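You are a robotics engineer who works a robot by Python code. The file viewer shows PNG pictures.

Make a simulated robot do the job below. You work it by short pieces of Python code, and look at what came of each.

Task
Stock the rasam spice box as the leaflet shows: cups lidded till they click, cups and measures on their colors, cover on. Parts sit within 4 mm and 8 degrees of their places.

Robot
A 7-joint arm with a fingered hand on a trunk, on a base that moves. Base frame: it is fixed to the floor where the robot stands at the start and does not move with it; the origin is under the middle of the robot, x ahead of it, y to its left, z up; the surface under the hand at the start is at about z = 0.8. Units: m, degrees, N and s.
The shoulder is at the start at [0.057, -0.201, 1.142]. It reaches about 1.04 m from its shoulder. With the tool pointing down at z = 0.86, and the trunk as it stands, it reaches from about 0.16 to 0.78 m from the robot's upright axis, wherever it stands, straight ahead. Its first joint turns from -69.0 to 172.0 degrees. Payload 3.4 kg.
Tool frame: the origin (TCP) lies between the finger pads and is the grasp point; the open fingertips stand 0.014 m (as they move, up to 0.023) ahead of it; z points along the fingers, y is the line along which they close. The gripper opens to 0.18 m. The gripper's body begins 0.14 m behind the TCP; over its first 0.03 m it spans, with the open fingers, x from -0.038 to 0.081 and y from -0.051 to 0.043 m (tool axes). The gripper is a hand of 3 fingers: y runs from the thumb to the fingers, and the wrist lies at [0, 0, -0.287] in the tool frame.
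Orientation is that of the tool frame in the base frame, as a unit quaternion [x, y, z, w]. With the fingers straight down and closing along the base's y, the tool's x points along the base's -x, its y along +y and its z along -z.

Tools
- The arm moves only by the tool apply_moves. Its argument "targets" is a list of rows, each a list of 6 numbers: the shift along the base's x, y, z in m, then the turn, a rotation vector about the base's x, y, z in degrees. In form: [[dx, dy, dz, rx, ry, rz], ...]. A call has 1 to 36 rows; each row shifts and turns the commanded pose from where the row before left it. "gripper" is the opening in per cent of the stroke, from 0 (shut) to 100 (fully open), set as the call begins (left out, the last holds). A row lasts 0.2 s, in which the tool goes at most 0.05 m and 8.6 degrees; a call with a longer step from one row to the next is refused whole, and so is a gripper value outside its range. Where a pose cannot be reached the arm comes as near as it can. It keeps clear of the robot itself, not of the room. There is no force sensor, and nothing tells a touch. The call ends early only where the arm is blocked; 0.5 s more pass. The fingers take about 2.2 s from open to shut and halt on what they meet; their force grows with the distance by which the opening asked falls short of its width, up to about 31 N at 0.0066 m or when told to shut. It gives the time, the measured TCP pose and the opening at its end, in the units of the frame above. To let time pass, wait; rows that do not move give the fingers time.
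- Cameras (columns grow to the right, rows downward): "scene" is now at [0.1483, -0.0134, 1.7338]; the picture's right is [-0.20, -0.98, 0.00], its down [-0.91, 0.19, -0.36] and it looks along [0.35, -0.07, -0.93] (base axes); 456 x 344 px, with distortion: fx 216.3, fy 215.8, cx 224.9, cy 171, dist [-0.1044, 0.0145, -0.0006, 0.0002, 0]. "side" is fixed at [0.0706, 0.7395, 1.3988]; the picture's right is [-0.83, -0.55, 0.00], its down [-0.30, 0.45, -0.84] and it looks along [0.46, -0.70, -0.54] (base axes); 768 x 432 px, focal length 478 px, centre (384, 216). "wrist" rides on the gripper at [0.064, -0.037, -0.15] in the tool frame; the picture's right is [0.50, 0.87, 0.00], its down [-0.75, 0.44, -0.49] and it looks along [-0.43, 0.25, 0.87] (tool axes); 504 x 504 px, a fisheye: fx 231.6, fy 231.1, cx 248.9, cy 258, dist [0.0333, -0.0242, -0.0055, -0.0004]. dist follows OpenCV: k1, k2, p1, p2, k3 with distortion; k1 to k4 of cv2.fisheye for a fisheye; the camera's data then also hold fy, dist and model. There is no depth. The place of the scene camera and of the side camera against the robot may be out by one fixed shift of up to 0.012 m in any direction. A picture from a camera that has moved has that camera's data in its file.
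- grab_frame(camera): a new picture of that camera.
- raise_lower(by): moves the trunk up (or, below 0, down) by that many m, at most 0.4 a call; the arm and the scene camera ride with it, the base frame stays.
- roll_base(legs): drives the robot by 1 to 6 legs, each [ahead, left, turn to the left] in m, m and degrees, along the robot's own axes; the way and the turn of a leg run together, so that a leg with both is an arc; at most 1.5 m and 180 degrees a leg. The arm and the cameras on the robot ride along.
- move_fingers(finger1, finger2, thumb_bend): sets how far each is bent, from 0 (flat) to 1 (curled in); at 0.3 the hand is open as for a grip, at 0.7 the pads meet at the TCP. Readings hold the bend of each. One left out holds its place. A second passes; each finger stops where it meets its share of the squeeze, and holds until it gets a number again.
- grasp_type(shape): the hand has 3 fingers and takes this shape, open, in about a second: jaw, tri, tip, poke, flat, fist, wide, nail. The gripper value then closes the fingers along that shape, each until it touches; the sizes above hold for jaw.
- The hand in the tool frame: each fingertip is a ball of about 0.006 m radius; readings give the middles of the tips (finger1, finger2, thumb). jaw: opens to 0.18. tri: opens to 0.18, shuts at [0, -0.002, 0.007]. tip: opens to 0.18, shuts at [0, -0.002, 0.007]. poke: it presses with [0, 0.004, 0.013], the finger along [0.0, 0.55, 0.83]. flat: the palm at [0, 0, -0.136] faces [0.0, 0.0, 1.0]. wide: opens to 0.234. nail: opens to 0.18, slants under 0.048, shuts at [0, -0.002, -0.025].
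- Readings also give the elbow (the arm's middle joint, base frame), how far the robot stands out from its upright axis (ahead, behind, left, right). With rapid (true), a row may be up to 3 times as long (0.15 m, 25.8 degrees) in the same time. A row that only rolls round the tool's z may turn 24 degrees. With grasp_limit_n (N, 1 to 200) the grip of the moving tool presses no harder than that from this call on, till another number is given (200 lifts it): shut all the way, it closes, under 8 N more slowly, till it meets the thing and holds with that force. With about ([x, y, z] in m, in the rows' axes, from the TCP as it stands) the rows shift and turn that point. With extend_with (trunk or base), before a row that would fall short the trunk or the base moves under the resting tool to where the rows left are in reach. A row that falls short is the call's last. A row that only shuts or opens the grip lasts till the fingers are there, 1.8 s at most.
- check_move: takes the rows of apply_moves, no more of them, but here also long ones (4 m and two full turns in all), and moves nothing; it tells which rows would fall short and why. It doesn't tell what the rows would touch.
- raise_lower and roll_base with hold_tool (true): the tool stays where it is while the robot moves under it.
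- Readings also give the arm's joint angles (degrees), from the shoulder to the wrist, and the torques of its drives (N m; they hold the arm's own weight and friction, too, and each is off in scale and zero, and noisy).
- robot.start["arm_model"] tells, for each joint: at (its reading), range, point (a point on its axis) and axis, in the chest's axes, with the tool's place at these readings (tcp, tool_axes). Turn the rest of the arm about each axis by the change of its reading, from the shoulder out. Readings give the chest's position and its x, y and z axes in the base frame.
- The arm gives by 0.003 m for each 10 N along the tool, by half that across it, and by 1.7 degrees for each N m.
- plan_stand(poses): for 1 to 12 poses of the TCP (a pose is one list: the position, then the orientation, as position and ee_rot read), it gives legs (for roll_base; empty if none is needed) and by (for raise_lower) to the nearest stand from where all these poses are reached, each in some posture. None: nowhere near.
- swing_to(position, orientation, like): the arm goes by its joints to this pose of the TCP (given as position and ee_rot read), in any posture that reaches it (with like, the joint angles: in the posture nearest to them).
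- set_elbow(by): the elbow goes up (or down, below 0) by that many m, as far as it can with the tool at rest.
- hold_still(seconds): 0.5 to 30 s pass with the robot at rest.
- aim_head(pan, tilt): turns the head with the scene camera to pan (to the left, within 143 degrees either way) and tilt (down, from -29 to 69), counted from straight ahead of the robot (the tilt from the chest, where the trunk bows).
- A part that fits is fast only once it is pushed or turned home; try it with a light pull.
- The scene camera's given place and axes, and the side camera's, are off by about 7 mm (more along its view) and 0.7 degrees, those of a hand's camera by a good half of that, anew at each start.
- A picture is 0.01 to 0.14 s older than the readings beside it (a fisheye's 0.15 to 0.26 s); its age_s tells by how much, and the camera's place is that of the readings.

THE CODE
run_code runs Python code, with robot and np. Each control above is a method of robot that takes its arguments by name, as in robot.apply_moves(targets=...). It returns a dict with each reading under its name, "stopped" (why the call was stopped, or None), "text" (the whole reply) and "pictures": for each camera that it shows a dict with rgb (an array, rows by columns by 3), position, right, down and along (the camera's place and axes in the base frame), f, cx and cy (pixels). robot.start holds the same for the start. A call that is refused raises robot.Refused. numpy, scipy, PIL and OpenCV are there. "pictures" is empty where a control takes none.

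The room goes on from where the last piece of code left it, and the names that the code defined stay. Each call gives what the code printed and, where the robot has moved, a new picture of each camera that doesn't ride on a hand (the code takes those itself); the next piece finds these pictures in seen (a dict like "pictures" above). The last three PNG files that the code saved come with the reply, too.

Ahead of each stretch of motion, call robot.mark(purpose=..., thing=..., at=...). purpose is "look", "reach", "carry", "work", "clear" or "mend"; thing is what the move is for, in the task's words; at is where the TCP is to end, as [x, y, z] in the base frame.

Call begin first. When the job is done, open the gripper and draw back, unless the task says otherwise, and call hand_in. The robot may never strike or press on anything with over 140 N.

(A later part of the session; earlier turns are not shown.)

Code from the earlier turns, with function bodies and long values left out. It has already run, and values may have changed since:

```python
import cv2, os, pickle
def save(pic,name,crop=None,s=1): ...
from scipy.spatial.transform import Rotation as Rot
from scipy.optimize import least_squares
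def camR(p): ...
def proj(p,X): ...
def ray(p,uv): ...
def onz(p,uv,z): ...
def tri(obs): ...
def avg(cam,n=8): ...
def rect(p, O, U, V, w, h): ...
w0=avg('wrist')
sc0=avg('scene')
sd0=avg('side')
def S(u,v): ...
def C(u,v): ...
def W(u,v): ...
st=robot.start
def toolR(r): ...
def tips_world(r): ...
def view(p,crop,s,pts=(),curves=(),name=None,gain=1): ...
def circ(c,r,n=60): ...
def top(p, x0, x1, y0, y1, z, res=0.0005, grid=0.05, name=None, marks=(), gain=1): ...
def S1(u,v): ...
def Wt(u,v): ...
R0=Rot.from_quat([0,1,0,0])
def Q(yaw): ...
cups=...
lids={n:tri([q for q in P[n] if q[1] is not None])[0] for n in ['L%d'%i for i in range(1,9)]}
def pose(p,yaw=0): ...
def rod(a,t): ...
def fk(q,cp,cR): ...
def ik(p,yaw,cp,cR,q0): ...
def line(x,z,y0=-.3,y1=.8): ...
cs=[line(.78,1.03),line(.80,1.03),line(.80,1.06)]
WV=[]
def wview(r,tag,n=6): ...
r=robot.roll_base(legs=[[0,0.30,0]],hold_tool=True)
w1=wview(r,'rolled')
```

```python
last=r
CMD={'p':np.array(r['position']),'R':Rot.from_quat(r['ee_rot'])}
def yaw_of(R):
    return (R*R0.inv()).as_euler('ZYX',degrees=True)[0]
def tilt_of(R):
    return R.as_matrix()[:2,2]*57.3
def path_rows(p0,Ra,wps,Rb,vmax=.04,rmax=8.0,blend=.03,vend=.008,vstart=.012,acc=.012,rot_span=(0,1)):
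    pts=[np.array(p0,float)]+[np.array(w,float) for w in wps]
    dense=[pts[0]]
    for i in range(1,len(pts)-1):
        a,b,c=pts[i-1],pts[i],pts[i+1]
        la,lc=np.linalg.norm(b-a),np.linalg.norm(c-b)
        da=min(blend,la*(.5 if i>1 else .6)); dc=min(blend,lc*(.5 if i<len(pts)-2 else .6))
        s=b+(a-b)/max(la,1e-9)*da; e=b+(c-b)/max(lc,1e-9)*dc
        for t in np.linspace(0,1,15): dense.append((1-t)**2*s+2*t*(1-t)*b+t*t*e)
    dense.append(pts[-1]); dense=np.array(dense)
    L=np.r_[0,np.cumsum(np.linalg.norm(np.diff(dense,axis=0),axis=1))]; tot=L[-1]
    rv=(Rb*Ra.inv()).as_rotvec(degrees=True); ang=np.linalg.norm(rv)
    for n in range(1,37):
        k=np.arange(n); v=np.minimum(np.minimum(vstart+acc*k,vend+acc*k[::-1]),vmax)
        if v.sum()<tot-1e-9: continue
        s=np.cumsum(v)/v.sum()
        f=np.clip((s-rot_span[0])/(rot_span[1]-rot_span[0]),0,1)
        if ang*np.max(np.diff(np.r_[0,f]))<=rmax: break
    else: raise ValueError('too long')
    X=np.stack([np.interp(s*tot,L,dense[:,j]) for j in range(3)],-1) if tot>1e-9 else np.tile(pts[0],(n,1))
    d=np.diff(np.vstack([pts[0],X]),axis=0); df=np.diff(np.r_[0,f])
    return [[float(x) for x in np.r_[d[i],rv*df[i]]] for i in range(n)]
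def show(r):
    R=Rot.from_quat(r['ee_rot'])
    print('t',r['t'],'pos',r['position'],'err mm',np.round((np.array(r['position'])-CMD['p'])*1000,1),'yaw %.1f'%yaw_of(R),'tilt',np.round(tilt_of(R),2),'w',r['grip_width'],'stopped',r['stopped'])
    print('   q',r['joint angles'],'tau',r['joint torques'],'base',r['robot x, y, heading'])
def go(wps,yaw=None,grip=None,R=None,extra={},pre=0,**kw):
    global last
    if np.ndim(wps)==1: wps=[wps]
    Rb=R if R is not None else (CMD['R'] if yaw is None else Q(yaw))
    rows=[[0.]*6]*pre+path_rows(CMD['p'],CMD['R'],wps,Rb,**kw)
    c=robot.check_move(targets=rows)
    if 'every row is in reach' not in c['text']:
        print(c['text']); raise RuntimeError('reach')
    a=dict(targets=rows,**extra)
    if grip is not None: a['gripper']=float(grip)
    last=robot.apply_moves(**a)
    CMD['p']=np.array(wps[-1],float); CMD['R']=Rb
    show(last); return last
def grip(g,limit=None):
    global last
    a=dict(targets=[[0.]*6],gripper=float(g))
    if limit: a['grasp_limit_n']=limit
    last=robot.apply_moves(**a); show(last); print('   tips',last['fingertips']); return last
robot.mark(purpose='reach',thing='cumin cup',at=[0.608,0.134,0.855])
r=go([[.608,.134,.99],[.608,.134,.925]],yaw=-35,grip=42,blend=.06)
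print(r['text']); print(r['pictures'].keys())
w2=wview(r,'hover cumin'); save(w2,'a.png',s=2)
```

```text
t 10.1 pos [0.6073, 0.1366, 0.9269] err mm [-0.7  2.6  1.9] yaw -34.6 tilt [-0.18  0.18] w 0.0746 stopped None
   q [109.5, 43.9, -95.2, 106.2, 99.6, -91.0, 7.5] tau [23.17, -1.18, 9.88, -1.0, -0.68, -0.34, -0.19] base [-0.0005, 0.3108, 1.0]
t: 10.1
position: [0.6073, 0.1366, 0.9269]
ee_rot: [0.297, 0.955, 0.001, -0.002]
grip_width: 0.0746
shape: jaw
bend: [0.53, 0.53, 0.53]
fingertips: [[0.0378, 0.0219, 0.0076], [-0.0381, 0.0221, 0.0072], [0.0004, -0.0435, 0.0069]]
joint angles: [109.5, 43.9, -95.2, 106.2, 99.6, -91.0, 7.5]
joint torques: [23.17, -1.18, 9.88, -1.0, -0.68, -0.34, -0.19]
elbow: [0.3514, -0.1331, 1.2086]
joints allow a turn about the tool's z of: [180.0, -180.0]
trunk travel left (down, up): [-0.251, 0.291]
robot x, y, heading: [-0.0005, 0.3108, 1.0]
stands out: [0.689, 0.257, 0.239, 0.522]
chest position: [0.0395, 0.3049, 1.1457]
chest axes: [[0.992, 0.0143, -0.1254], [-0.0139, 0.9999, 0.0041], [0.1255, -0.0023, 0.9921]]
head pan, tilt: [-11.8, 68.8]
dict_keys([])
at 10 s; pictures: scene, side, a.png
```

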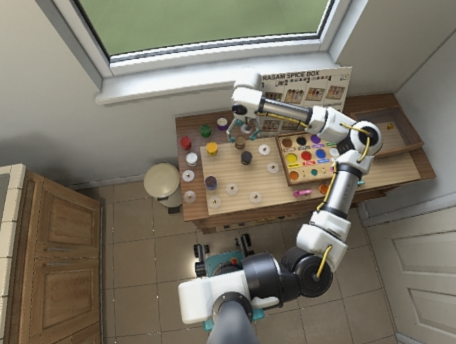

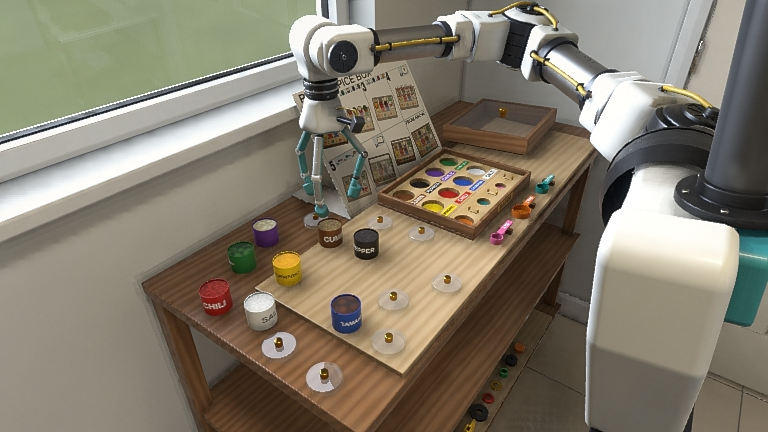

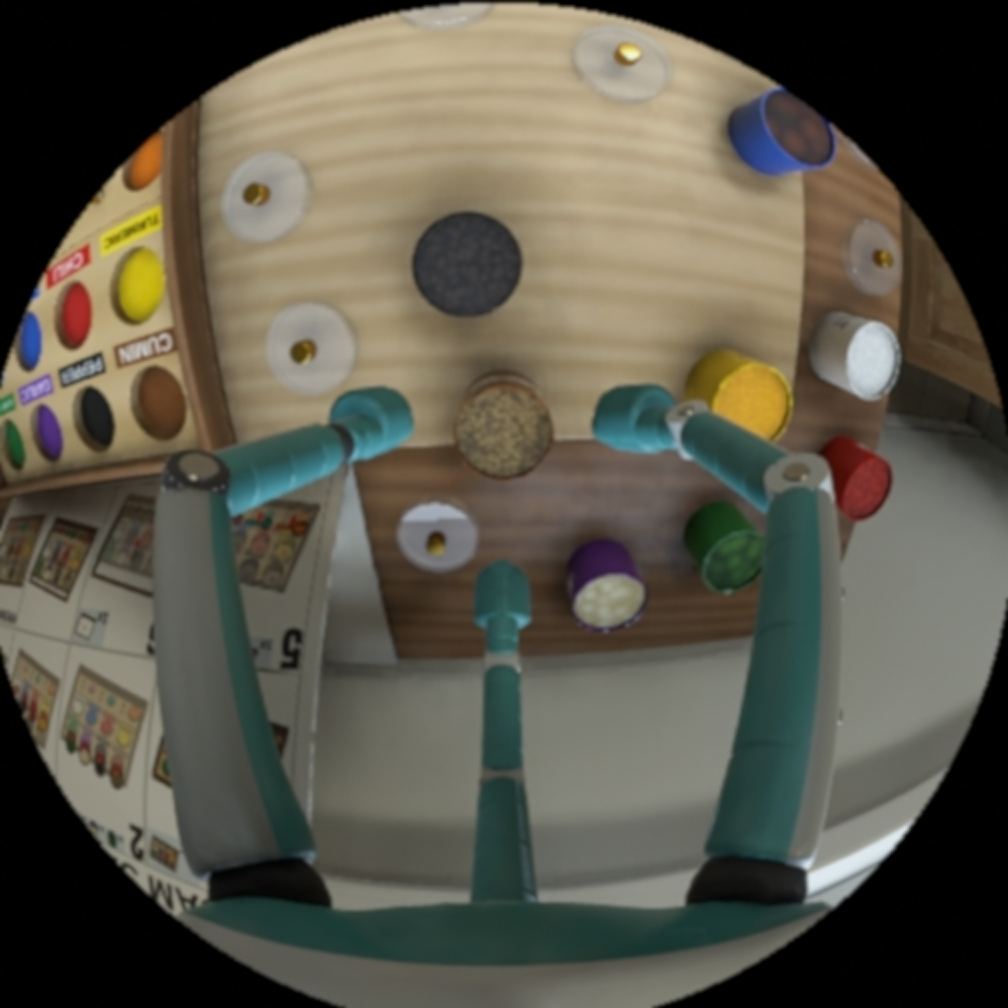

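```python
from scipy.ndimage import map_coordinates, gaussian_filter
def adj(p,d):
    q=dict(p); M=camR(p)
    q['position']=p['position']+M.T@d[:3]
    M2=Rot.from_rotvec(d[3:]).as_matrix()@M
    q['right'],q['down'],q['along']=M2
    return q
def fimg(p):
    if 'fl' not in p: p['fl']=p['rgb'].astype(np.float32)
    return p['fl']
def edge_search(p,uv,nrm,rng=2.5,minc=5.0,wd=0.7):
    im=fimg(p); s=np.arange(-rng-1.5,rng+1.51,.1); tg=np.stack([-nrm[:,1],nrm[:,0]],-1); pr=0
    for o in (-.7,0,.7):
        xy=(uv[:,None]+s[None,:,None]*nrm[:,None]+o*tg[:,None]).astype(np.float32)
        pr=pr+cv2.remap(im,xy[...,0],xy[...,1],cv2.INTER_CUBIC)/3
    g=np.linalg.norm(gaussian_filter(pr,(0,wd/.1,0),order=(0,1,0),mode='nearest'),axis=2)/.1
    g=g[:,15:-15]; ss=s[15:-15]; k=g.argmax(1); ok=(k>0)&(k<len(ss)-1)&(g.max(1)>minc)
    return uv+ss[k][:,None]*nrm,ok,g.max(1)
def finger_mask(p):
    # rough mask of the fingers in a wrist picture, from the fingertip readings
    if 'mask' in p: return p['mask']
    m=np.zeros(p['rgb'].shape[:2],np.uint8)
    if p.get('model')=='fisheye':
        R=Rot.from_quat(p['tq']).as_matrix()
        for t in p['tips']:
            rr=np.hypot(*t[:2]); e=t[:2]/rr
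            ch=[(rr+.006,.004,.0135),(rr+.006,-.012,.0145),(rr,-.022,.009),((rr*.6+.024)+.012 if rr<.06 else rr-.008,-.06,.013),(.028,-.135,.012)]
            for a,b in zip(ch[:-1],ch[1:]):
                for f in np.linspace(0,1,25):
                    r_,z_,w_=np.array(a)*(1-f)+np.array(b)*f
                    X=p['tp']+R@np.r_[e*r_,z_]; u=proj(p,X)
                    cv2.circle(m,(int(u[0]),int(u[1])),int(w_/np.linalg.norm(X-p['position'])*245+2),1,-1)
        yy,xx=np.mgrid[:504,:504]; m[np.hypot(xx-251.5,yy-251.5)>243]=1
    p['mask']=m; return m
def contour(kind,c,r,h,cam,n=72):
    # returns angle, level(0 top,1 bottom)
    t=np.linspace(0,2*np.pi,n,endpoint=False)
    if kind=='circle': return t,np.zeros(n)
    d=cam-c; a=np.arctan2(d[1],d[0]); D=np.hypot(d[0],d[1])
    if D<=r*1.05: return t,np.zeros(n)
    lim=np.arccos(r/D); dt=np.abs((t-a+np.pi)%(2*np.pi)-np.pi)
    k=dt>lim+.05; kb=dt<lim-.15
    if kind=='cyltop': kb&=False
    return np.r_[t[k],t[kb]],np.r_[np.zeros(k.sum()),np.ones(kb.sum())]
def cpts(c,r,h,t,l): return np.array(c)+np.stack([r*np.cos(t),r*np.sin(t),-h*l],-1)
def measure(p,pa,kind,c,r,h,rng=2.5,minc=5,n=72):
    t,l=contour(kind,np.array(c),r,h,pa['position'],n)
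    uv=proj(pa,cpts(c,r,h,t,l)); tg=proj(pa,cpts(c,r,h,t+.01,l))-uv; nr=np.stack([tg[:,1],-tg[:,0]],-1); nr/=np.linalg.norm(nr,axis=1,keepdims=True)
    H,Wd=p['rgb'].shape[:2]; ins=(uv[:,0]>5)&(uv[:,0]<Wd-6)&(uv[:,1]>5)&(uv[:,1]<H-6)
    if ins.sum()==0: return t[:0],l[:0],uv[:0],nr[:0]
    t,l,uv,nr=t[ins],l[ins],uv[ins],nr[ins]
    e,ok,g=edge_search(p,uv,nr,rng,minc)
    ok&=finger_mask(p)[uv[:,1].astype(int),uv[:,0].astype(int)]==0
    return t[ok],l[ok],e[ok],nr[ok]
cupn=['cumin','pepper','garlic','green','turmeric','chili','tamarind','salt']
cs=[]
for n in cupn: cs+= [circ(cups[n],.024),circ(cups[n]-[0,0,.046],.024)]
im=view(w2,(0,0,504,400),3,curves=cs); m=cv2.resize(finger_mask(w2)[:400],None,fx=3,fy=3,interpolation=cv2.INTER_NEAREST)
cn,_=cv2.findContours(m,cv2.RETR_LIST,cv2.CHAIN_APPROX_NONE); cv2.drawContours(im,cn,-1,(255,255,0),1); save(im,'a.png')
top(w2,.36,.64,-.34,.06,.83,res=.0003,name='b.png');top(w0,.36,.64,-.34,.06,.83,res=.0003,name='c.png');
```

```text
at 10 s; pictures: a.png, b.png, c.png
```

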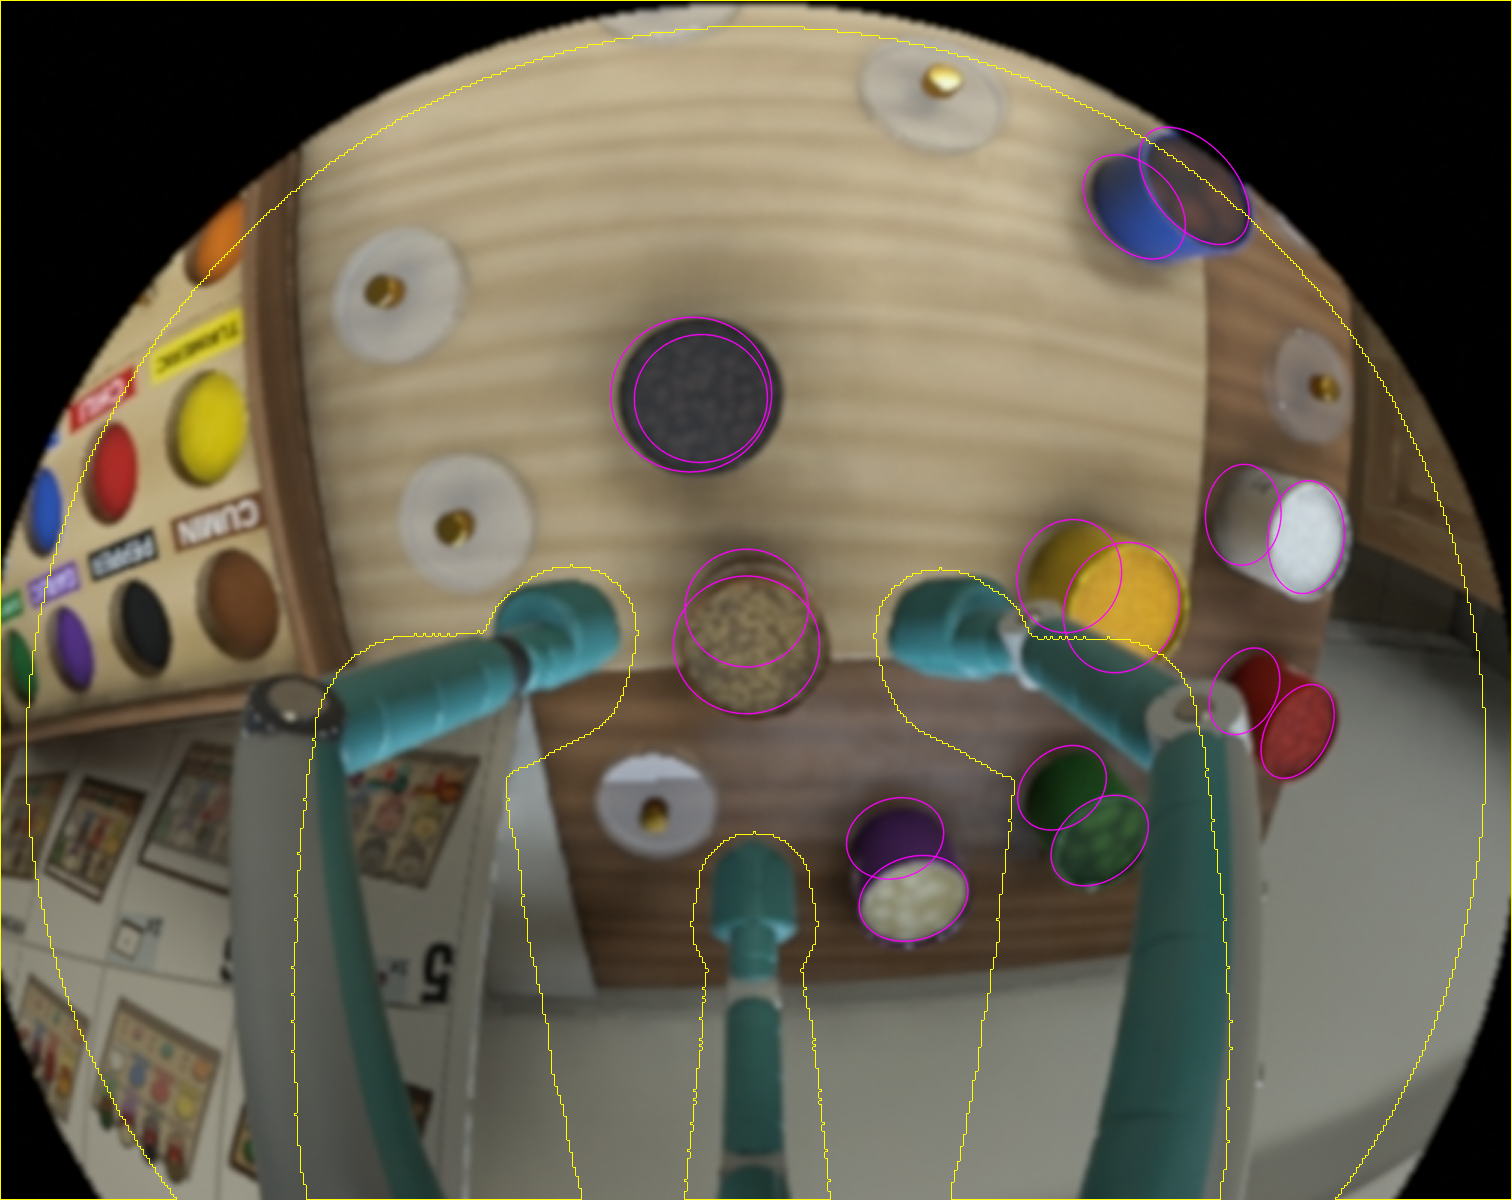

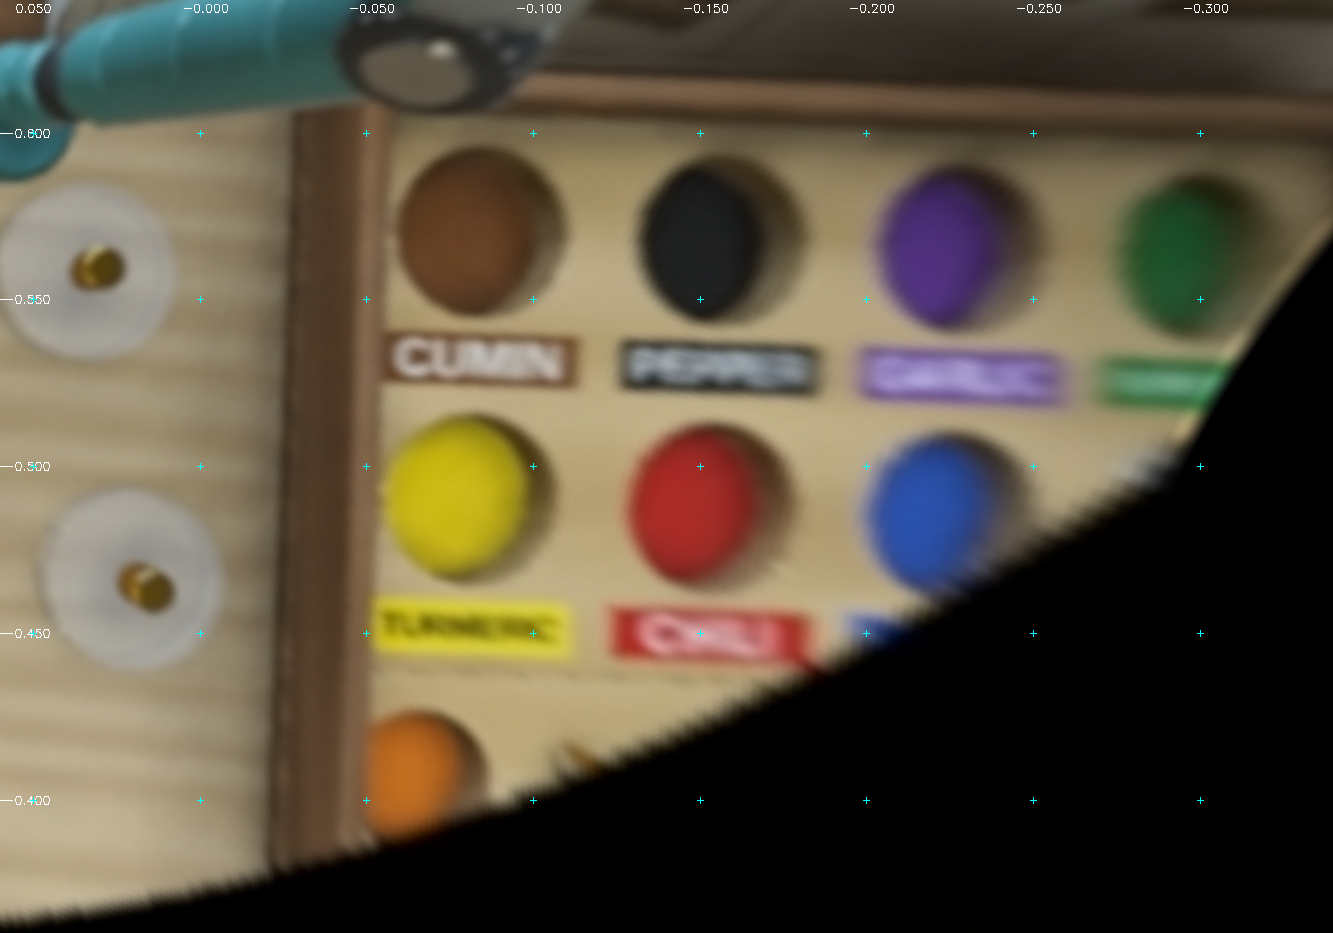

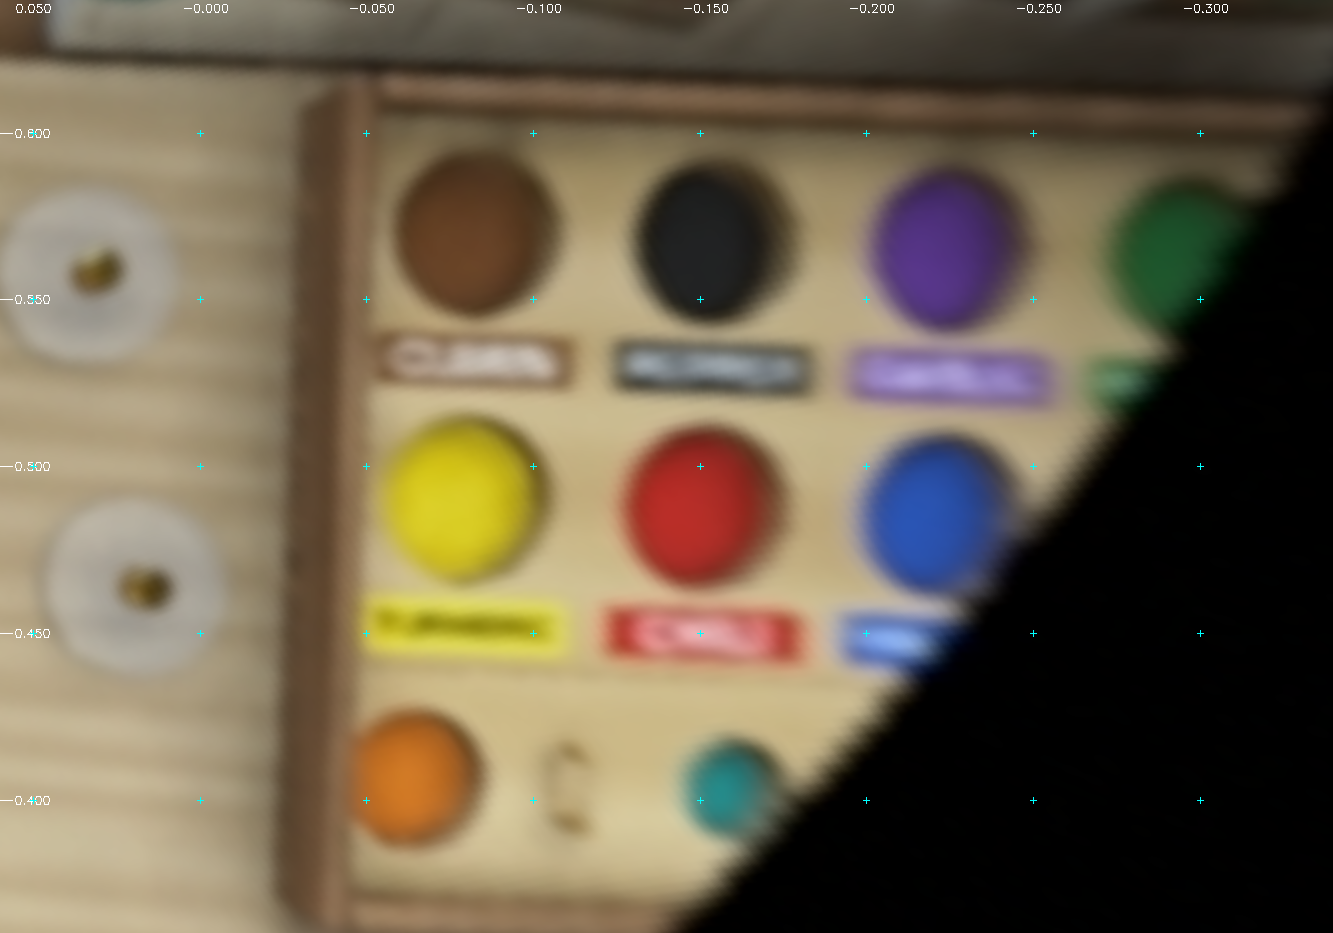

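```python
def tool_plane_pt(p,uv):
    R=Rot.from_quat(p['tq']).as_matrix(); o=R.T@(p['position']-p['tp']); d=R.T@ray(p,uv); return o+d*(-o[0]/d[0])
print('thumb knuckle',tool_plane_pt(w2,(98,232)),tool_plane_pt(w2,(171,220)),tool_plane_pt(w2,(135,445)),tool_plane_pt(w0,(86,232)),tool_plane_pt(w0,(125,194)))
def finger_mask(p):
    if 'mask2' in p: return p['mask2']
    m=np.zeros(p['rgb'].shape[:2],np.uint8)
    if p.get('model')=='fisheye':
        R=Rot.from_quat(p['tq']).as_matrix()
        for t in p['tips']:
            rr=np.hypot(*t[:2]); e=t[:2]/rr; kr=np.interp(rr,[.006,.03,.044,.096],[.060,.070,.074,.080]); kz=np.interp(rr,[.006,.03,.044,.096],[-.055,-.062,-.066,-.072])
            ch=[(rr+.006,.002,.0115),(rr+.006,-.010,.0125),(rr,-.022,.009),(kr,kz,.011),(.033,-.137,.012)]
            for a,b in zip(ch[:-1],ch[1:]):
                for f in np.linspace(0,1,25):
                    r_,z_,w_=np.array(a)*(1-f)+np.array(b)*f
                    X=p['tp']+R@np.r_[e*r_,z_]; u=proj(p,X)
                    cv2.circle(m,(int(u[0]+.5),int(u[1]+.5)),int(w_/np.linalg.norm(X-p['position'])*245+2),1,-1)
        yy,xx=np.mgrid[:504,:504]; m[np.hypot(xx-251.5,yy-251.5)>243]=1
    p['mask2']=m; return m
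holen=['cumin','pepper','garlic','green','turmeric','chili','tamarind','salt']
onboard={'cumin','pepper','turmeric','tamarind','L2','L3','L4','L5','L6'}
PAR={'wrist':np.zeros(6),'side':np.zeros(6),'scene':np.zeros(6),'zt':np.array([.802]),'zb':np.array([.8135]),'cup':np.array([.0245,.046]),
 'lid':np.array([.026,.010]),'knob':np.array([.006,.025,.014]),'box':np.array([.5255,-.188,np.radians(-2.1)]),'grid':np.array([.0715,.080]),'hole':np.array([.0255,.830])}
SIG={'wrist':np.array([.004]*3+[.007]*3),'side':np.array([.01]*3+[.012]*3),'scene':np.array([.01]*3+[.012]*3)}
for n in cups: PAR[n]=cups[n][:2].copy()
for n in lids: PAR[n]=lids[n][:2].copy()
def rot2(a): return np.array([[np.cos(a),-np.sin(a)],[np.sin(a),np.cos(a)]])
def holexy(n,A=None):
    A=A or PAR; i=holen.index(n); loc=np.array([(.5-i//4)*A['grid'][1],(1.5-i%4)*A['grid'][0]])
    return A['box'][:2]+rot2(A['box'][2])@loc
def geom(o,A):
    k,n=o
    if k in('cup','lid','knob'): z=A['zb'][0] if n in onboard else A['zt'][0]
    if k=='cup': return 'cyl',np.r_[A[n],z+A['cup'][1]],A['cup'][0],A['cup'][1]
    if k=='lid': return 'circle',np.r_[A[n],z+A['lid'][1]],A['lid'][0],0
    if k=='knob': return 'cyl',np.r_[A[n],z+A['knob'][1]],A['knob'][0],A['knob'][2]
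    if k=='hole': return 'circle',np.r_[holexy(n,A),A['hole'][1]],A['hole'][0],0
def cam_of(p,A=None):
    A=A or PAR; k={'fisheye':'wrist','radial':'scene',None:'side'}[p.get('model')]
    d=A[k]+(A['v'+p['tag']] if 'v'+p.get('tag','?') in A else 0)
    return adj(p,d)
def collect(views,rng=2.5):
    OB=[]
    for p,objs in views:
        pa=cam_of(p)
        for o in objs:
            k,c,r_,h=geom(o,PAR); px=r_/np.linalg.norm(c-pa['position'])*p['f']
            t,l,e,nr=measure(p,pa,k,c,r_,h,rng=min(rng,px*.5),minc=3 if o[0]=='lid' else 5,n=int(np.clip(px*3,16,72)))
            if len(t)>3: OB.append((p,o,t,l,e,nr))
    return OB
def resid(OB,A):
    cams={}; out=[]
    for p,o,t,l,e,nr in OB:
        if id(p) not in cams: cams[id(p)]=cam_of(p,A)
        k,c,r_,h=geom(o,A); out.append(((proj(cams[id(p)],cpts(c,r_,h,t,l))-e)*nr).sum(1))
    return out
def solve(OB,free,extra=None,verbose=True):
    sz=[len(PAR[k]) for k in free]; x0=np.concatenate([PAR[k] for k in free])
    def un(x):
        A=dict(PAR); 
        for k,v in zip(free,np.split(x,np.cumsum(sz)[:-1])): A[k]=v
        return A
    def f(x):
        A=un(x); rs=np.concatenate(resid(OB,A)); rs=np.sign(rs)*np.sqrt(.16*np.log1p(rs**2/.16))/.6
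        pr=[A[k]/SIG[k] for k in free if k in SIG]+([extra(A)] if extra else [])
        return np.concatenate([rs]+pr)
    s=least_squares(f,x0,x_scale=1e-3,method='lm',max_nfev=12*len(x0))
    PAR.update(un(s.x)); sd=np.sqrt(np.diag(np.linalg.pinv(s.jac.T@s.jac)))
    if verbose:
        for k,v in zip(free,np.split(sd,np.cumsum(sz)[:-1])):
            if not k.startswith('v'): print(k,np.round(PAR[k]*1000,1),'+-',np.round(v*1000,1))
        print('median |res|',np.median(np.abs(np.concatenate(resid(OB,PAR)))))
def addview(p):
    PAR['v'+p['tag']]=np.zeros(6); SIG['v'+p['tag']]=np.array([.0003]*3+[.001]*3)
for p in WV: addview(p)
allo=[('cup',n) for n in cups]+[('lid',n) for n in lids]+[('knob',n) for n in lids]+[('hole',n) for n in holen]
VIEWS=[(w0,allo),(w1,allo),(w2,allo),(sd0,[o for o in allo if o[0] in('cup','hole','knob')])]
free=['wrist','side','zt','zb','cup','lid','knob','box','grid','hole']+list(cups)+list(lids)+['v'+p['tag'] for p in WV]
import time; t0=time.time()
for rng in (3.5,2,1.5):
    OB=collect(VIEWS,rng); solve(OB,free,verbose=rng==1.5)
print(time.time()-t0)
def overlay(p,objs,crop,s,name,OB=None):
    pa=cam_of(p); cs=[]
    for o in objs:
        k,c,r_,h=geom(o,PAR); cs.append(circ(c,r_))
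        if h: cs.append(circ(c-[0,0,h],r_))
    im=view(pa,crop,s,curves=cs)
    for q,o,t,l,e,nr in OB or []:
        if q is p:
            for u in (e-crop[:2]+.5)*s-.5: cv2.circle(im,(int(u[0]+.5),int(u[1]+.5)),1,(0,255,0),-1)
    save(im,name)
overlay(w2,allo,(0,0,480,340),3,'a.png',OB); overlay(sd0,allo,(180,140,540,410),4,'b.png',OB)
```

```text
thumb knuckle [ 0.         -0.07972533 -0.0659736 ] [ 0.         -0.05597821 -0.02242715] [ 0.         -0.03296101 -0.13789496] [ 0.         -0.08338209 -0.07081473] [ 0.         -0.09022646 -0.01968868]
wrist [-2.8  1.8  0.3 -1.3  1.2  3.3] +- [1.2 2.1 3.3 1.7 2.9 4.8]
side [-0.7 -2.8 11.1  0.1  3.9  4.2] +- [4.1 3.4 2.7 1.2 4.7 3.3]
zt [808.3] +- [3.8]
zb [820.6] +- [3.8]
cup [24.3 40.1] +- [0.1 0.3]
lid [26.6  8. ] +- [0.1 0.4]
knob [ 5.7 19.1 10.3] +- [0.1 0.4 0.5]
box [ 528.6 -188.7  -33.4] +- [2.  1.6 5.7]
grid [71.  78.7] +- [0.3 0.3]
hole [ 24.8 835.9] +- [0.1 3.8]
green [709.6 279.8] +- [1.6 2. ]
garlic [732.4 194.5] +- [1.4 2.1]
pepper [527.9 123.5] +- [1.1 1.2]
cumin [609.6 134. ] +- [1.2 1.5]
salt [573.  361.7] +- [1.7 1.5]
tamarind [443.2 296.1] +- [1.4 1.1]
chili [662.1 381.8] +- [1.9 1.9]
turmeric [602.6 265. ] +- [1.4 1.5]
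L1 [694.5  83.4] +- [1.3 1.9]
L2 [560.1  29.1] +- [1.2 1.4]
L3 [466.2  14.5] +- [1.2 1.2]
L4 [349.8 122.6] +- [1.  1.1]
L5 [405.8 212.9] +- [1.1 1.1]
L6 [360.5 297.1] +- [1.4 1.1]
L7 [504.2 391.3] +- [1.8 1.3]
L8 [406.2 397.3] +- [1.8 1.2]
median |res| 0.18903439976612008
202.09516978263855
at 10 s; pictures: a.png, b.png
```

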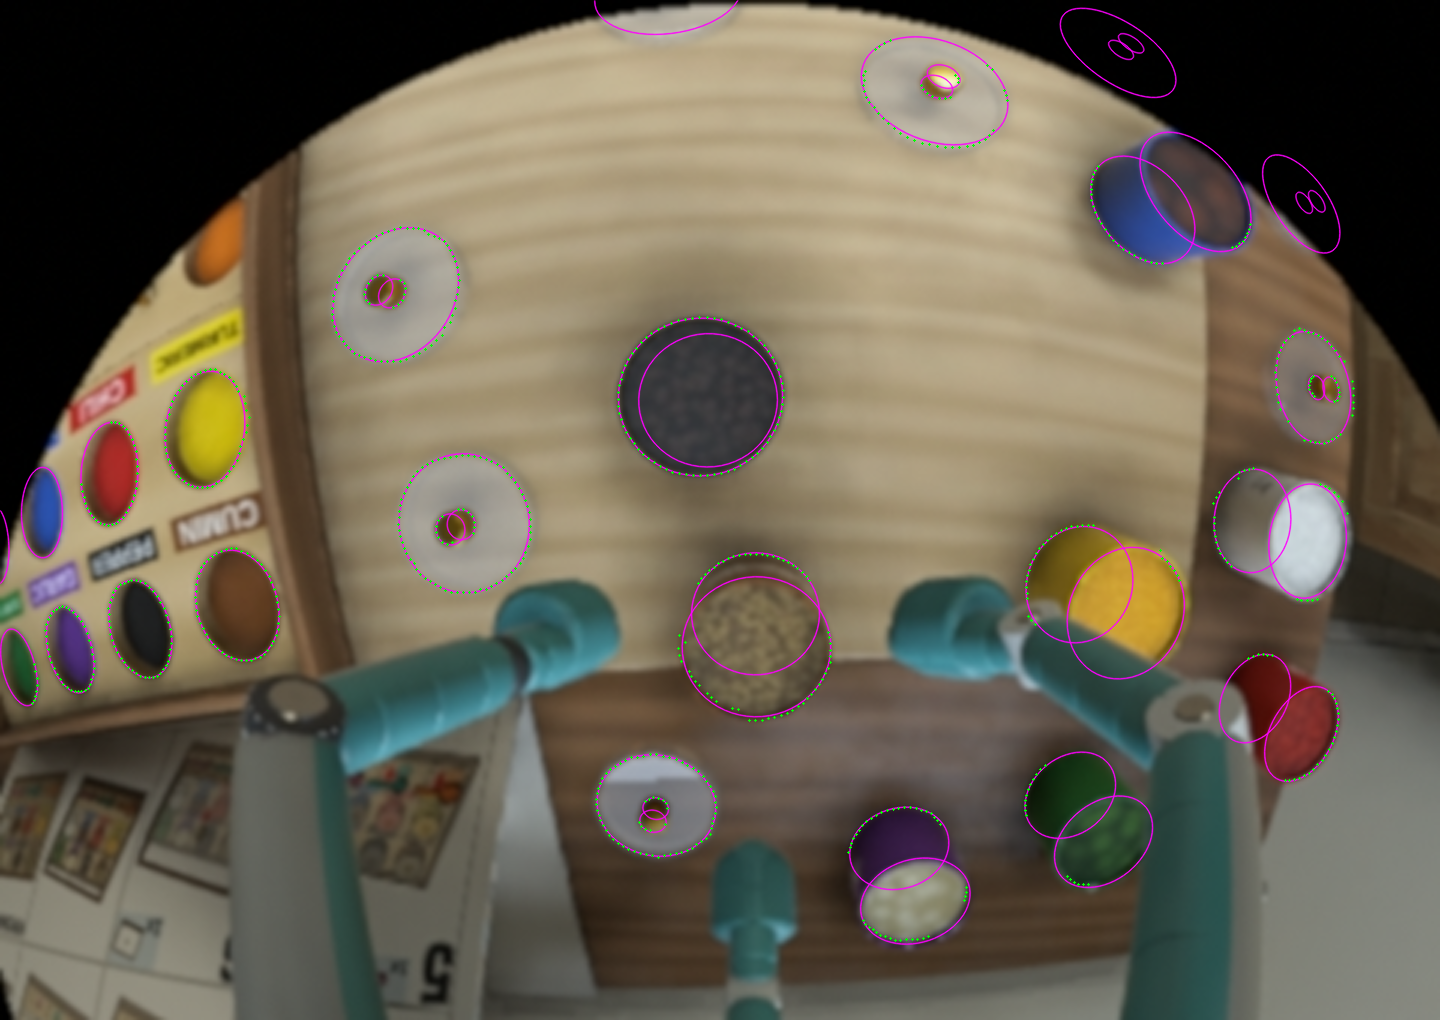

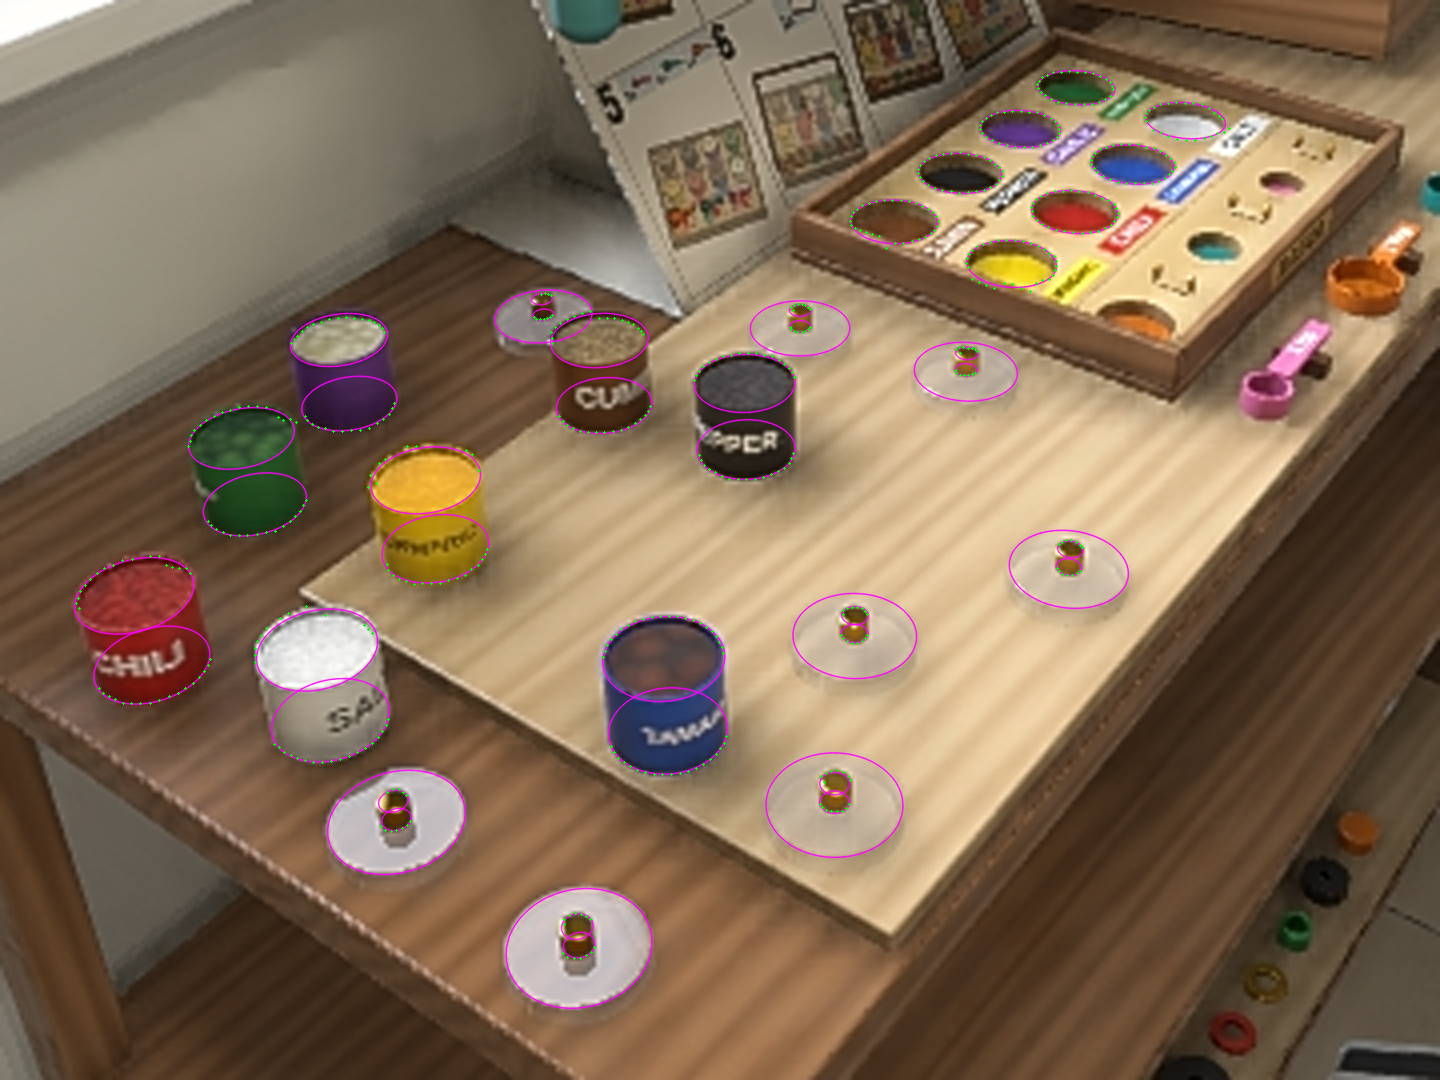

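```python
def solve(OB,free,extra=None,verbose=True,iters=5,sc=.4):
    sz=[len(PAR[k]) for k in free]; off=np.r_[0,np.cumsum(sz)]
    lens=[len(o[2]) for o in OB]; ro=np.r_[0,np.cumsum(lens)]
    def pri(A): return np.concatenate([np.zeros(0)]+[A[k]/SIG[k] for k in free if k in SIG]+([extra(A)] if extra else []))
    deps={}
    for it in range(iters):
        r0=resid(OB,PAR); rr=np.concatenate(r0); p0=pri(PAR)
        if it in (0,2):
            J=np.zeros((len(rr),off[-1])); Jp=np.zeros((len(p0),off[-1]))
            for ki,k in enumerate(free):
                for j in range(sz[ki]):
                    A=dict(PAR); A[k]=PAR[k].copy(); A[k][j]+=1e-5
                    idx=deps.get((k,j),range(len(OB))); r1=resid([OB[i] for i in idx],A); used=[]
                    for i,x in zip(idx,r1):
                        d=(x-r0[i])/1e-5
                        if np.any(d!=0): J[ro[i]:ro[i+1],off[ki]+j]=d; used.append(i)
                    deps[(k,j)]=used
                    Jp[:,off[ki]+j]=(pri(A)-p0)/1e-5
        dx=np.zeros(off[-1])
        for _ in range(6):
            w=1/(1+((rr+J@dx)/sc)**2)/.36
            H=J.T@(J*w[:,None])+Jp.T@Jp+np.eye(off[-1])*100; dx=-np.linalg.solve(H,J.T@(w*rr)+Jp.T@p0)
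        for ki,k in enumerate(free): PAR[k]=PAR[k]+dx[off[ki]:off[ki+1]]
    sd=np.sqrt(np.diag(np.linalg.inv(H)))
    if verbose:
        for ki,k in enumerate(free):
            if not k.startswith('v') or verbose==2: print(k,np.round(PAR[k]*1000,1),'+-',np.round(sd[off[ki]:off[ki+1]]*1000,1))
        print('median |res| %.3f'%np.median(np.abs(np.concatenate(resid(OB,PAR)))))
def capcurves(p,off=.006,rc=.012,zs=(-.013,.004)):
    R=Rot.from_quat(p['tq']).as_matrix(); cs=[]
    for t in p['tips']:
        rr=np.hypot(*t[:2]); e=t[:2]/rr
        for z in zs: cs.append(p['tp']+circ(np.r_[e*(rr+off),z+t[2]-.007],rc)@R.T)
    return cs
view(cam_of(w2),(150,175,355,335),7,curves=capcurves(w2),pts=w2['tp']+w2['tips']@Rot.from_quat(w2['tq']).as_matrix().T,name='a.png',gain=1.3)
sd2=avg('side'); sc2=avg('scene')
view(cam_of(sd2),(290,140,380,230),12,curves=capcurves(w2),pts=w2['tp']+w2['tips']@Rot.from_quat(w2['tq']).as_matrix().T,name='b.png',gain=1.3)
view(cam_of(sd2),(370,135,570,255),7,name='c.png');
```

```text
at 10 s; pictures: a.png, b.png, c.png
```

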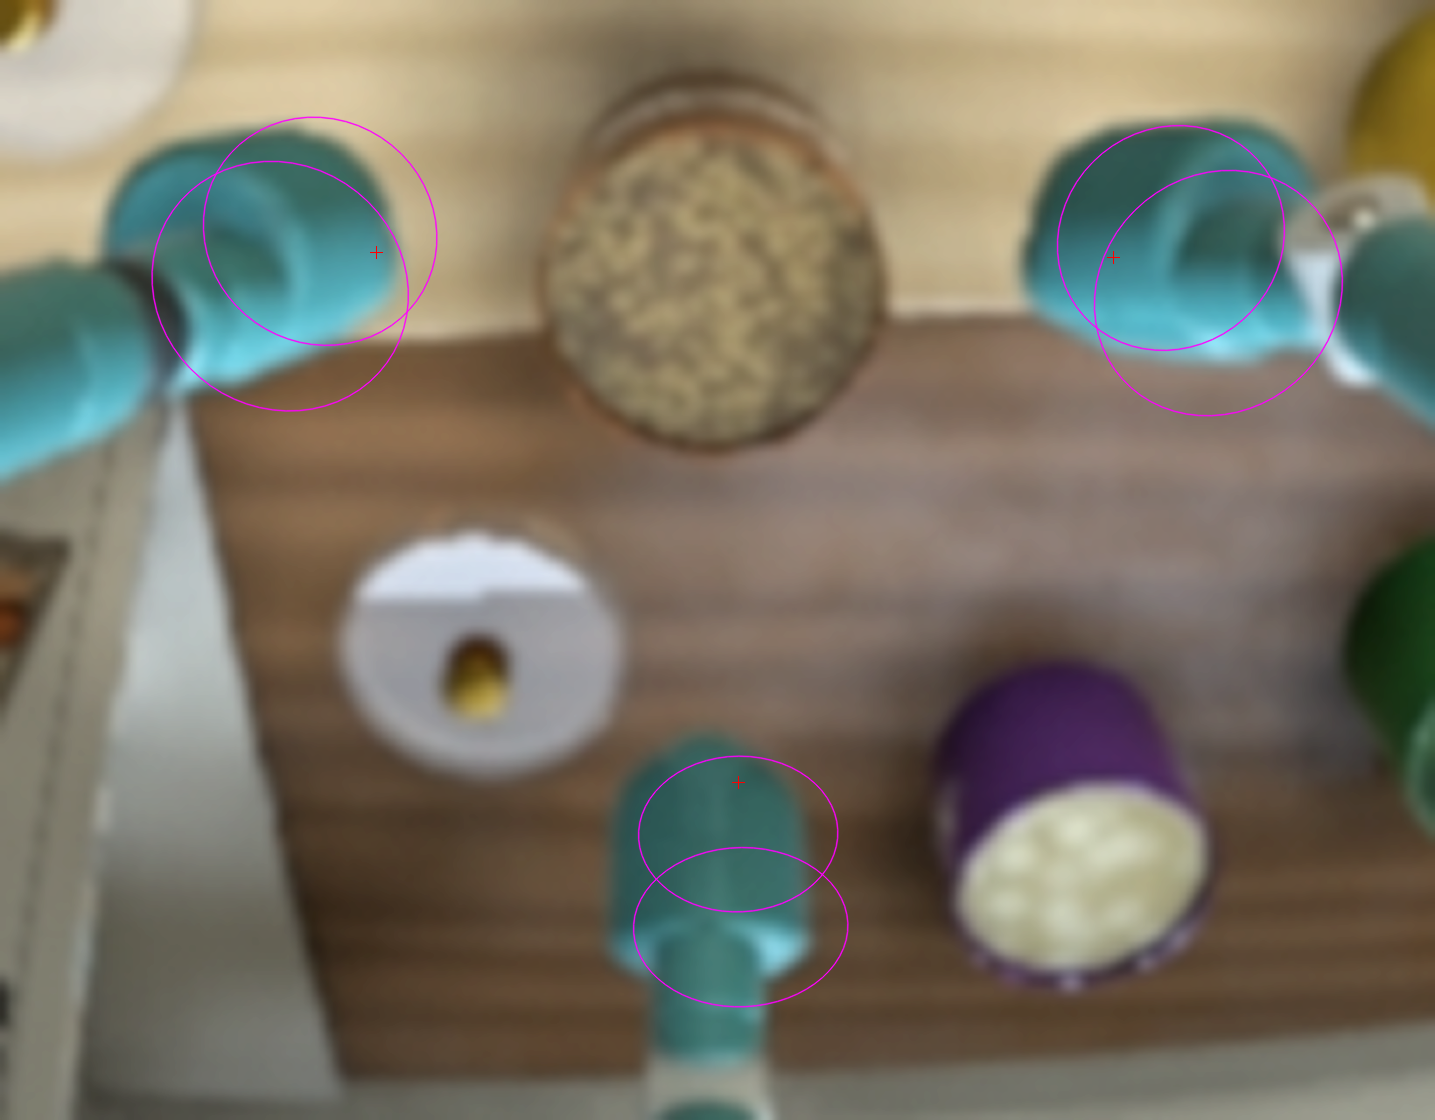

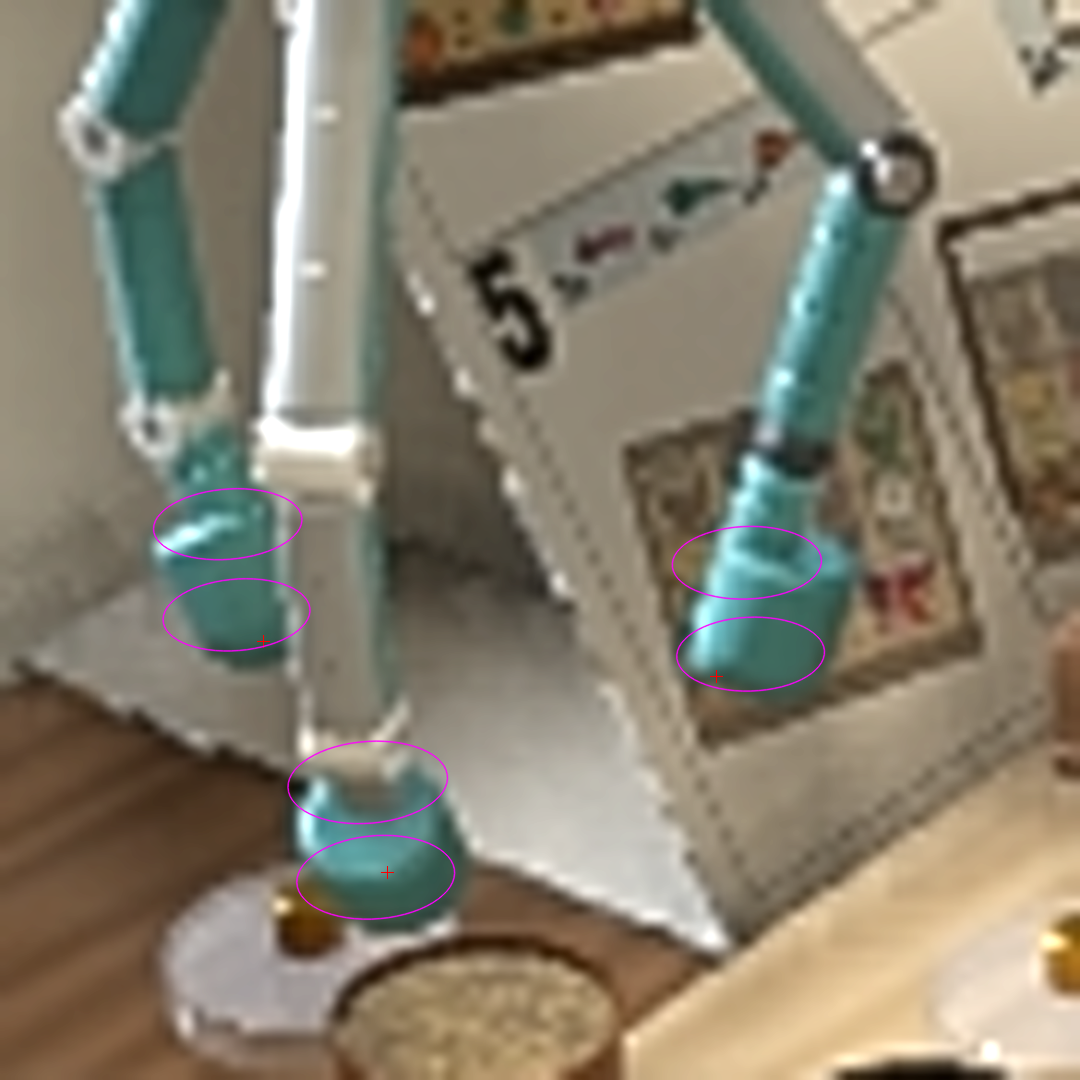

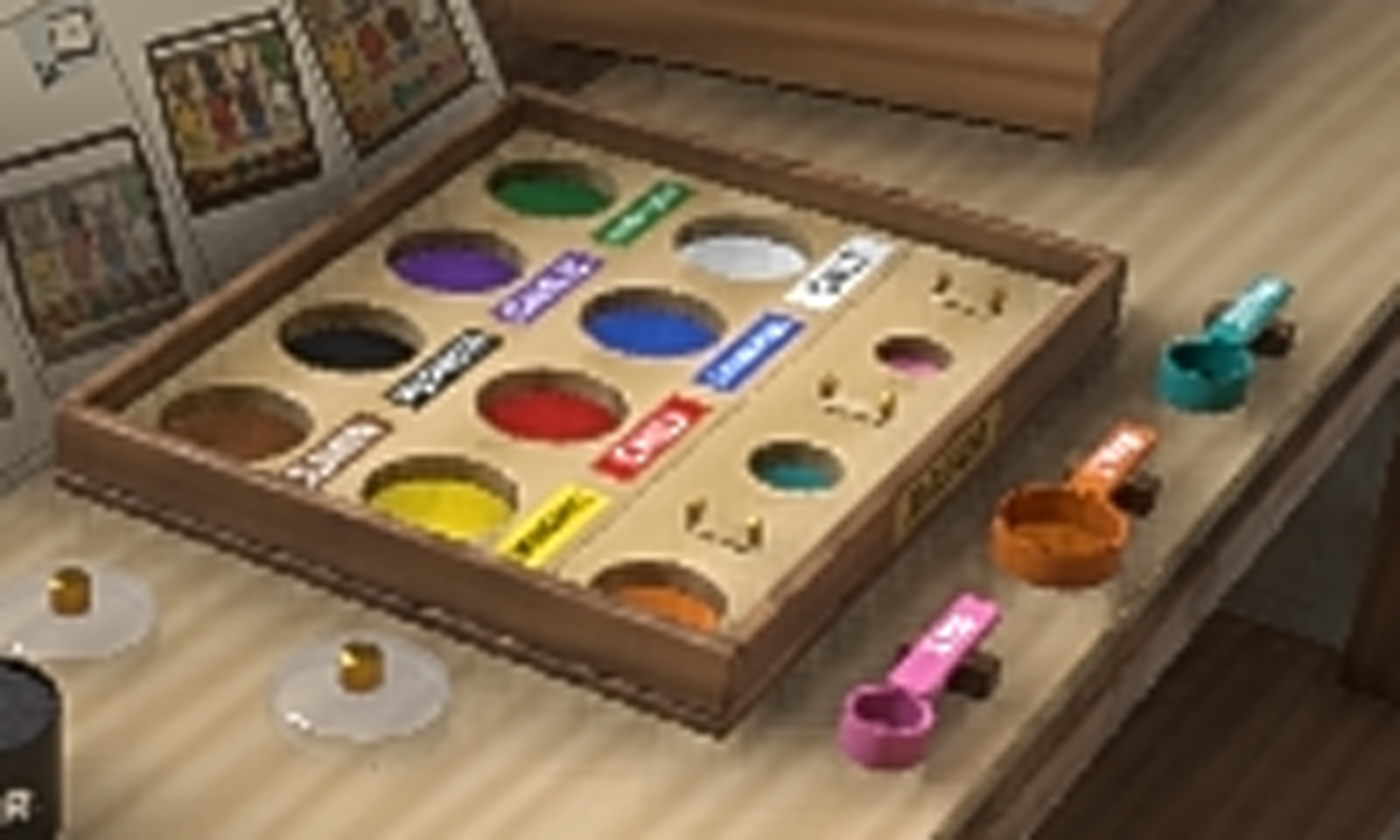

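```python
def tipsw(p): return p['tp']+p['tips']@Rot.from_quat(p['tq']).as_matrix().T
def extra_tips(A):
    out=[]
    pa=adj(w2,A['wrist']); u=proj(pa,tipsw(w2)); d=np.linalg.norm(tipsw(w2)-pa['position'],axis=1); rb=.006/d*231.6
    out+=[(u[1,0]-250.7)/.3,((u[0,0]+u[2,0])/2-251.15)/.3,(u[1,1]-rb[1]-279.6)/1.0,((u[0,0]-rb[0])-(u[2,0]+rb[2])-89.6)/1.2,((u[0,1]-u[2,1])+1.4)/.8]
    pa=adj(w0,A['wrist']); u=proj(pa,tipsw(w0))
    out+=[(u[1,0]-250.0)/.3,((u[0,0]+u[2,0])/2-250.0)/.5]
    return np.array(out)
print(extra_tips({'wrist':np.zeros(6)}),extra_tips(PAR))
for p in WV: SIG['v'+p['tag']]=np.array([.0006]*3+[.001]*3)
t0=time.time()
for rng in (2,1.5):
    OB=collect(VIEWS,rng); solve(OB,free,extra=extra_tips,verbose=2 if rng==1.5 else 0)
print(time.time()-t0,extra_tips(PAR))
```

```text
[ 2.81071739  2.05102563  1.27609552 -0.65160782  1.87119144  2.78802979
  2.99134021] [14.6031005  16.19113587 -0.53722333 -0.66778125  2.59221921 12.55415207
 10.70112429]
wrist [0.9 1.  1.  0.6 1.2 2.4] +- [0.3 0.8 1.6 1.6 1.6 2. ]
side [-1.9 -0.   7.8  0.4  3.9  3.2] +- [2.3 1.9 2.5 1.1 2.2 1.8]
zt [807.] +- [2.2]
zb [819.2] +- [2.2]
cup [24.3 40.2] +- [0.1 0.3]
lid [26.6  8. ] +- [0.1 0.3]
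knob [ 5.7 19.1 10.3] +- [0.1 0.4 0.5]
box [ 527.5 -185.2  -34.7] +- [1.3 1.5 2.7]
grid [71.  78.8] +- [0.3 0.3]
hole [ 24.8 834.5] +- [0.1 2.2]
green [709.2 283.4] +- [1.4 0.7]
garlic [732. 198.] +- [1.5 0.7]
pepper [527.  127.1] +- [1.1 0.6]
cumin [608.9 137.5] +- [1.2 0.6]
salt [572.4 365.5] +- [1.2 0.9]
tamarind [442.4 299.9] +- [1.1 0.8]
chili [661.7 385.7] +- [1.4 1. ]
turmeric [602.  268.7] +- [1.2 0.7]
L1 [693.9  86.8] +- [1.4 0.7]
L2 [559.2  32.6] +- [1.1 0.7]
L3 [465.3  18.1] +- [1.1 0.8]
L4 [348.9 126.3] +- [1.1 0.8]
L5 [405.  216.6] +- [1.  0.7]
L6 [359.6 301. ] +- [1.1 0.9]
L7 [503.6 395.3] +- [1.2 1. ]
L8 [405.5 401.4] +- [1.2 1.1]
vstart [-0.1 -0.3  0.1 -0.5  0.6 -0.2] +- [0.5 0.4 0.4 0.8 0.8 0.7]
vrolled [-0.2  1.2  0.2  1.4  0.3  0.3] +- [0.5 0.4 0.4 0.8 0.8 0.7]
vhover cumin [-0.3 -1.  -0.3 -0.8 -0.5  0.4] +- [0.5 0.5 0.6 0.8 0.8 0.7]
median |res| 0.191
3.928506374359131 [-0.00678796 -0.64779786  0.0588137  -0.23540446  2.11029929  0.08612506
  1.80441105]
at 10 s; pictures: none, as the robot has not moved
```

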